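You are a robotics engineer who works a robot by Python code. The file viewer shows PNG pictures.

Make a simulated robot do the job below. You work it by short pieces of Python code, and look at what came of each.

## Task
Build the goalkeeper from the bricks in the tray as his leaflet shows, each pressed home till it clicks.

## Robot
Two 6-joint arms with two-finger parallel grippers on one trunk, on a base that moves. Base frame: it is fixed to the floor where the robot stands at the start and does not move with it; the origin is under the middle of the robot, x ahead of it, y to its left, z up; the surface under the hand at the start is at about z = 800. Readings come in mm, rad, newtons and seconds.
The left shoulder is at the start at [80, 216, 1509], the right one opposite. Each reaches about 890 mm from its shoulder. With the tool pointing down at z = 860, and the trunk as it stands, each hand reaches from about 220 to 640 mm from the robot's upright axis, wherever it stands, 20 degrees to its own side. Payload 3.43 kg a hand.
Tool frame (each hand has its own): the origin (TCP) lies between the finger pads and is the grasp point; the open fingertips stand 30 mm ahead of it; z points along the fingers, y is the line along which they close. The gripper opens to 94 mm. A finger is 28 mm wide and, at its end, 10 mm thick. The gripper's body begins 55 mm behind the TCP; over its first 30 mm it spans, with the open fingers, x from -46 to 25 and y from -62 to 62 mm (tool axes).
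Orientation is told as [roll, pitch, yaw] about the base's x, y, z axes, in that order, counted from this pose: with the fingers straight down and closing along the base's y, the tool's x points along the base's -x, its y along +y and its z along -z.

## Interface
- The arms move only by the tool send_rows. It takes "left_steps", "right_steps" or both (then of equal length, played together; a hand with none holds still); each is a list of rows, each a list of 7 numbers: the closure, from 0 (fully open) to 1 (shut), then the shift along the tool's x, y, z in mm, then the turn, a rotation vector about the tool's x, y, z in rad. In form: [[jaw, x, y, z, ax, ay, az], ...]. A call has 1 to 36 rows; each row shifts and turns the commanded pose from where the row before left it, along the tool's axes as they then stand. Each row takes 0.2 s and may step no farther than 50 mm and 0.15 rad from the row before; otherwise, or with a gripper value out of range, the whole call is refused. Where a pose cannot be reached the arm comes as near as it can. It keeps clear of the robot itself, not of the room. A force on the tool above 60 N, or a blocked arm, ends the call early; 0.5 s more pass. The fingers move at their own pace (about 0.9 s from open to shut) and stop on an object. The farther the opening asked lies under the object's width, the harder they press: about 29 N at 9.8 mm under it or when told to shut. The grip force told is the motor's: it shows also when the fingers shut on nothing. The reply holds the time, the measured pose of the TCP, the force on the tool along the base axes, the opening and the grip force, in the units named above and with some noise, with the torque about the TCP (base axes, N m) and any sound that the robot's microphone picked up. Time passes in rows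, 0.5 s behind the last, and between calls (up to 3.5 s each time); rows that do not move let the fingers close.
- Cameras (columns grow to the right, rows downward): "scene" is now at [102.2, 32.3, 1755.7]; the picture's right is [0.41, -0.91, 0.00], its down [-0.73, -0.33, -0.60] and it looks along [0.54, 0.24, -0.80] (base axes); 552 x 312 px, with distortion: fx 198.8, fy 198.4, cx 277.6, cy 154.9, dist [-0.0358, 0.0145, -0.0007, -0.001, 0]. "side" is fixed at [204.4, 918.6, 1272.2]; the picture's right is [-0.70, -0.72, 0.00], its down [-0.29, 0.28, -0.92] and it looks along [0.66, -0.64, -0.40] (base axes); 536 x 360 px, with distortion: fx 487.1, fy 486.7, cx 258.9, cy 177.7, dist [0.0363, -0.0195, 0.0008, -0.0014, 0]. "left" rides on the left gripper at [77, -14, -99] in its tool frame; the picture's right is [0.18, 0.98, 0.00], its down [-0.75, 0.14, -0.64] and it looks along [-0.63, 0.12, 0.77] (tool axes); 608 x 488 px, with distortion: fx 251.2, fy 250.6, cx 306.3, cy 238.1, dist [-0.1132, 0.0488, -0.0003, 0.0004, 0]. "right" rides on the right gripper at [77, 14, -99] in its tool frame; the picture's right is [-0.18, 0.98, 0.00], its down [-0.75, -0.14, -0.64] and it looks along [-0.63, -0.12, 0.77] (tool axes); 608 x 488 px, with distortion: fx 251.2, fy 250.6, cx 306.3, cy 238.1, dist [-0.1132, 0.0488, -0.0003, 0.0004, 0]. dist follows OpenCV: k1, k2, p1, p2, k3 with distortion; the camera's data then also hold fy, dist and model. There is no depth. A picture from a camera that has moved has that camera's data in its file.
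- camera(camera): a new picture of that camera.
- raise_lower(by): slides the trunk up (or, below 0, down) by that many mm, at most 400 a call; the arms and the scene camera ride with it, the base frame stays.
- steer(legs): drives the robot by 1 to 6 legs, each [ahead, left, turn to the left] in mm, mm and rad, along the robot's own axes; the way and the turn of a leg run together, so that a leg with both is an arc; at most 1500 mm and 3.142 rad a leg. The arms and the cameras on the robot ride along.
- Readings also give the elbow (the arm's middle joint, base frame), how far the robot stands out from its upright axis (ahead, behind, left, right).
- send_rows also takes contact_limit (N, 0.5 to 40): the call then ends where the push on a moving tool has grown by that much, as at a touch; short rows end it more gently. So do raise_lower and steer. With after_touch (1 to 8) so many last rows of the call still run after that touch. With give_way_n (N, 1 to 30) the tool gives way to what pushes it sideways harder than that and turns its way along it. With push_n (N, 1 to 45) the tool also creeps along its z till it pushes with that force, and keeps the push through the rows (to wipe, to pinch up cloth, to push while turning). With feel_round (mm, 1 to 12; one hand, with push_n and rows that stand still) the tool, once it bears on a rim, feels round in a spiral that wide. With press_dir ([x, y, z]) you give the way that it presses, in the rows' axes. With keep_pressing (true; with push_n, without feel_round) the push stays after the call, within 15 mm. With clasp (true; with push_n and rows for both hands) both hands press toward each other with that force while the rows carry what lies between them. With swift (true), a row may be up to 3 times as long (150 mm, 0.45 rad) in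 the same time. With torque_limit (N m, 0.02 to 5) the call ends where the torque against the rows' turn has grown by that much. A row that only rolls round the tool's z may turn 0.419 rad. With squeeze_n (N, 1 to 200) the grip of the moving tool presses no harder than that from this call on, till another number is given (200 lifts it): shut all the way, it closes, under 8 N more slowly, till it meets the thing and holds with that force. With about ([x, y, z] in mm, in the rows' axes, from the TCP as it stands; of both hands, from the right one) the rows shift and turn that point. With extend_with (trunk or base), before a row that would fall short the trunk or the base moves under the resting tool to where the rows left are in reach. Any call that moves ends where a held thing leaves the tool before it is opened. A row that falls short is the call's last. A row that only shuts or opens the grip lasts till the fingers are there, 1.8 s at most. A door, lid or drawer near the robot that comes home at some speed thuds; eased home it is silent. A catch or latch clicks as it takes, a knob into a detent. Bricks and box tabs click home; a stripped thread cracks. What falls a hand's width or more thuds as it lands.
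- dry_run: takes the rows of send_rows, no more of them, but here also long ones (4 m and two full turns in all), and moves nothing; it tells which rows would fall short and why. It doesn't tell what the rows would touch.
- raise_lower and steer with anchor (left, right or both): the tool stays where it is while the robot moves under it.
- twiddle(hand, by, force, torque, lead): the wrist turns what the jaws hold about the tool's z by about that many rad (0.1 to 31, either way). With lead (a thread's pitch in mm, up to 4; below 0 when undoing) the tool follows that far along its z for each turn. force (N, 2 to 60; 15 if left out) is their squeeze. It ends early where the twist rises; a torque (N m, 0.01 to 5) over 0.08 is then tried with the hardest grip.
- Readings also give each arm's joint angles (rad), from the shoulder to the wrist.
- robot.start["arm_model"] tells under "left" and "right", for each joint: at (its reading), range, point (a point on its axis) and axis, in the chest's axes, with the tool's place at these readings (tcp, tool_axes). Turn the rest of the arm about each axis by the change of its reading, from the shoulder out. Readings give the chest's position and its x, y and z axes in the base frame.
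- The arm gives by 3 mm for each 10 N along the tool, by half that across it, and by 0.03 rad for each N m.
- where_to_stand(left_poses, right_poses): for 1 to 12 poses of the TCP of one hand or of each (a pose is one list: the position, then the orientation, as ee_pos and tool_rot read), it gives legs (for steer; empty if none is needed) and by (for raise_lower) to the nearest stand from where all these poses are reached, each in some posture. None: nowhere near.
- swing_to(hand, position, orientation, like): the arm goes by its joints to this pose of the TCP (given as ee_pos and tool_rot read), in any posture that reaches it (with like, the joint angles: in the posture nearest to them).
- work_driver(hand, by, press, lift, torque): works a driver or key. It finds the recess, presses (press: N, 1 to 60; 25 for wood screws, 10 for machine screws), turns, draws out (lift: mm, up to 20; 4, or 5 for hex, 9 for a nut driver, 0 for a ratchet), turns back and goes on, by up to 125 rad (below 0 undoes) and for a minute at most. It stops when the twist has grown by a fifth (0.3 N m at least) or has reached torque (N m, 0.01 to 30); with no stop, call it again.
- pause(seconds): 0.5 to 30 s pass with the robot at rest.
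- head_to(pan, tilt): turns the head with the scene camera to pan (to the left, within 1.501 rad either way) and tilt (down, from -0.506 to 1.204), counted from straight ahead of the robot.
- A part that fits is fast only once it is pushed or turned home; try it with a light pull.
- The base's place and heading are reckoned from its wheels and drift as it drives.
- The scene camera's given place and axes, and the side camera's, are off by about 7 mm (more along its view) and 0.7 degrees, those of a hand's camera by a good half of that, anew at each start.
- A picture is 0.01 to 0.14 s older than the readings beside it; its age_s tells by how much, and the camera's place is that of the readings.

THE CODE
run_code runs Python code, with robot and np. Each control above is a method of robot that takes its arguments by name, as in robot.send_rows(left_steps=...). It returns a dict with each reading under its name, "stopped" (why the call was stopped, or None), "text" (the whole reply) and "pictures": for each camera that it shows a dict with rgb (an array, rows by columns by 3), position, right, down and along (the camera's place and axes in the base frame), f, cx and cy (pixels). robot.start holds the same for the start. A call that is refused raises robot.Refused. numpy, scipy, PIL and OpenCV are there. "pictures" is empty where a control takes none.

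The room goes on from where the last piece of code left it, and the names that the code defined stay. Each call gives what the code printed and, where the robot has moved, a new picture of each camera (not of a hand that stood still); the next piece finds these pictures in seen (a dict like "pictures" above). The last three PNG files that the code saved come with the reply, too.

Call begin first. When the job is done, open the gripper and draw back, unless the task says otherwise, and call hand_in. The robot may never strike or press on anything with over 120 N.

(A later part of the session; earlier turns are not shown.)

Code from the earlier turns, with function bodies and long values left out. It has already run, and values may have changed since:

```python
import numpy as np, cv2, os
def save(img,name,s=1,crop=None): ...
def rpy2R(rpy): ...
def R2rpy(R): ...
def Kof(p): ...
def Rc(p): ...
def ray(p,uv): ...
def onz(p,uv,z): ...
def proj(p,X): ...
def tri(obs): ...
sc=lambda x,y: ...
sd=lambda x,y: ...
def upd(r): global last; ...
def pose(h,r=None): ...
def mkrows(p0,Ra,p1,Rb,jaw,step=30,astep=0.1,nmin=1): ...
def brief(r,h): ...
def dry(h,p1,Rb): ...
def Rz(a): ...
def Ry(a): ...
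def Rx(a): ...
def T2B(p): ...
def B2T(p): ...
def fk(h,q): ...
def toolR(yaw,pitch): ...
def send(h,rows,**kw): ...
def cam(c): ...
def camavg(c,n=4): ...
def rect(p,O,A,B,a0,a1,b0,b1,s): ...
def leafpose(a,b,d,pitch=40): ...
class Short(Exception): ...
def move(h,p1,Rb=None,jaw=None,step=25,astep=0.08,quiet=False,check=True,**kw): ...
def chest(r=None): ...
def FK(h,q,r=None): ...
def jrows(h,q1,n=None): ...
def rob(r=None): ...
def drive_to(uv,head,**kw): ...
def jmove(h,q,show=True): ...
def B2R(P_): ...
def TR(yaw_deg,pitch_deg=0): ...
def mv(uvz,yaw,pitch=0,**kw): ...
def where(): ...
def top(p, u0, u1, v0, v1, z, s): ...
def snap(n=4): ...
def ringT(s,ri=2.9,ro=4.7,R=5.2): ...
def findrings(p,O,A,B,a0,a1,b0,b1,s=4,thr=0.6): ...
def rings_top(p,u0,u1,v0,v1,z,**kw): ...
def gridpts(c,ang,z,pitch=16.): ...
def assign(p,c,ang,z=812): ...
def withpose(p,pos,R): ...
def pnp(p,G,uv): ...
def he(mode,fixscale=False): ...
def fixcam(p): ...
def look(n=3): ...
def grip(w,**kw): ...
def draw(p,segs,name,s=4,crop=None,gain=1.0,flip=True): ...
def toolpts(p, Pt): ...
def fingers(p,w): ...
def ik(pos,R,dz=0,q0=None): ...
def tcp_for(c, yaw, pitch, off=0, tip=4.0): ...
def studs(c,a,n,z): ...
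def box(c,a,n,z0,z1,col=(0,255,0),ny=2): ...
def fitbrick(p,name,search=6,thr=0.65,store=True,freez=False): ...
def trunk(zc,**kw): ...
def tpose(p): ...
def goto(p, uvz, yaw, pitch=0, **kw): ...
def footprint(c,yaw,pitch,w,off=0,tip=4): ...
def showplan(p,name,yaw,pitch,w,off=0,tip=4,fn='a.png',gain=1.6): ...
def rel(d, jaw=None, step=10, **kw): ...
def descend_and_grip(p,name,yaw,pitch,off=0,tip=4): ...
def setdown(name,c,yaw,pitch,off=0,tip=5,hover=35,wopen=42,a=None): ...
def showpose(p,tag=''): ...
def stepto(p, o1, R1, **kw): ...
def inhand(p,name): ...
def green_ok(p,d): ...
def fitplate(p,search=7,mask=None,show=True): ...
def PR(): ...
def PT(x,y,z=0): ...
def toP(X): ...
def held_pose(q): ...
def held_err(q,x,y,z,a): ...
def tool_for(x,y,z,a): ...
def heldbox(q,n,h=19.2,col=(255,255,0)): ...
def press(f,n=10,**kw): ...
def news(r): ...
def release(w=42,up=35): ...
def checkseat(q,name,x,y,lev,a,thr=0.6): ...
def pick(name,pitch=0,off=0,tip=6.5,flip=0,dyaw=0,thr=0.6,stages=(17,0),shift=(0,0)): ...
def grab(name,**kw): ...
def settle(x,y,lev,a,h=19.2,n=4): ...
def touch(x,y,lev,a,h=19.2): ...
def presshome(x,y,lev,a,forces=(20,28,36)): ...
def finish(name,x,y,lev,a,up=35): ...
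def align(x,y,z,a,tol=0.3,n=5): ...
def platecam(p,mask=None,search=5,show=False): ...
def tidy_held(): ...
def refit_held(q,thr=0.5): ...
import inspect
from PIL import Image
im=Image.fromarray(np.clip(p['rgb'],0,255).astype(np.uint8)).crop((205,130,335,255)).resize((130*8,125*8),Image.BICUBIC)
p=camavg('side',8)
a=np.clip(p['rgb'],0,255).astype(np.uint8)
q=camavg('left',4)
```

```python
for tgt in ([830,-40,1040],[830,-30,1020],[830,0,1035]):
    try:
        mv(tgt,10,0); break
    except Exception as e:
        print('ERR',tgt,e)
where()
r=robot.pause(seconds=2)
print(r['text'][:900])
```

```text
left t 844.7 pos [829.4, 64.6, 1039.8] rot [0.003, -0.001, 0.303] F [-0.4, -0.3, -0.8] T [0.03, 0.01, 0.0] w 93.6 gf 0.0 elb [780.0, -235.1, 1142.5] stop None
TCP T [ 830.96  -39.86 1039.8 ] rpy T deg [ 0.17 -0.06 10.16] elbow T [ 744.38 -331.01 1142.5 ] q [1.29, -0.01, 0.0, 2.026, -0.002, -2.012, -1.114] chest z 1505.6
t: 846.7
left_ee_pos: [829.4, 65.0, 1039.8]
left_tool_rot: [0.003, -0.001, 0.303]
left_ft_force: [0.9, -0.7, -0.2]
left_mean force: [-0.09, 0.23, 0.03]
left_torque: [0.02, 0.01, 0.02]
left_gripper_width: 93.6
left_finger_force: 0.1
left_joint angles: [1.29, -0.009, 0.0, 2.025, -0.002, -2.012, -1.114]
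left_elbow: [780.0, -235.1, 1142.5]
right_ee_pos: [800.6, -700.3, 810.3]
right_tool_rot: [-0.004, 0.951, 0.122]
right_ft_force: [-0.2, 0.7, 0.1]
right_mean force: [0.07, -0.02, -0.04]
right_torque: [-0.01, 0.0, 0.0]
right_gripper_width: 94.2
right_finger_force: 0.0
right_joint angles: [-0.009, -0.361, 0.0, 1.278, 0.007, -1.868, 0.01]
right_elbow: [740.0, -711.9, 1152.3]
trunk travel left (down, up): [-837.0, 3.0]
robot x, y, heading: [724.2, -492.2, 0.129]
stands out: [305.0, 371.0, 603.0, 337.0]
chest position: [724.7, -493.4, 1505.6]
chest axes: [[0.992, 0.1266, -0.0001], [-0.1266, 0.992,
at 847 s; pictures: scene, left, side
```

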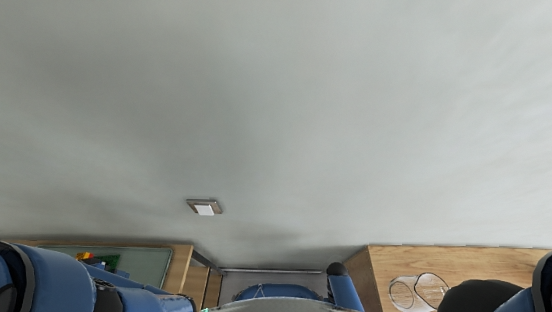

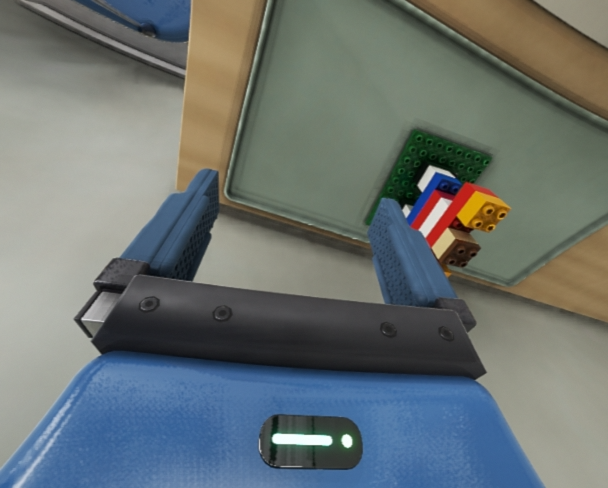

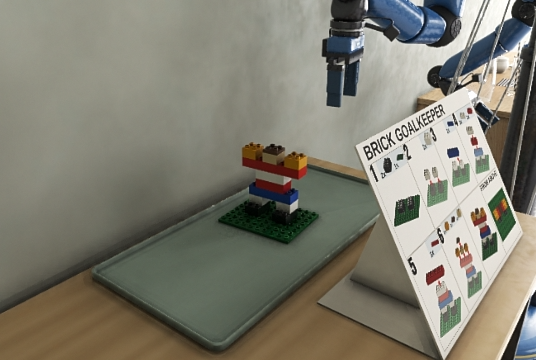

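Request:
hand_in()

```text
Handed in.
```

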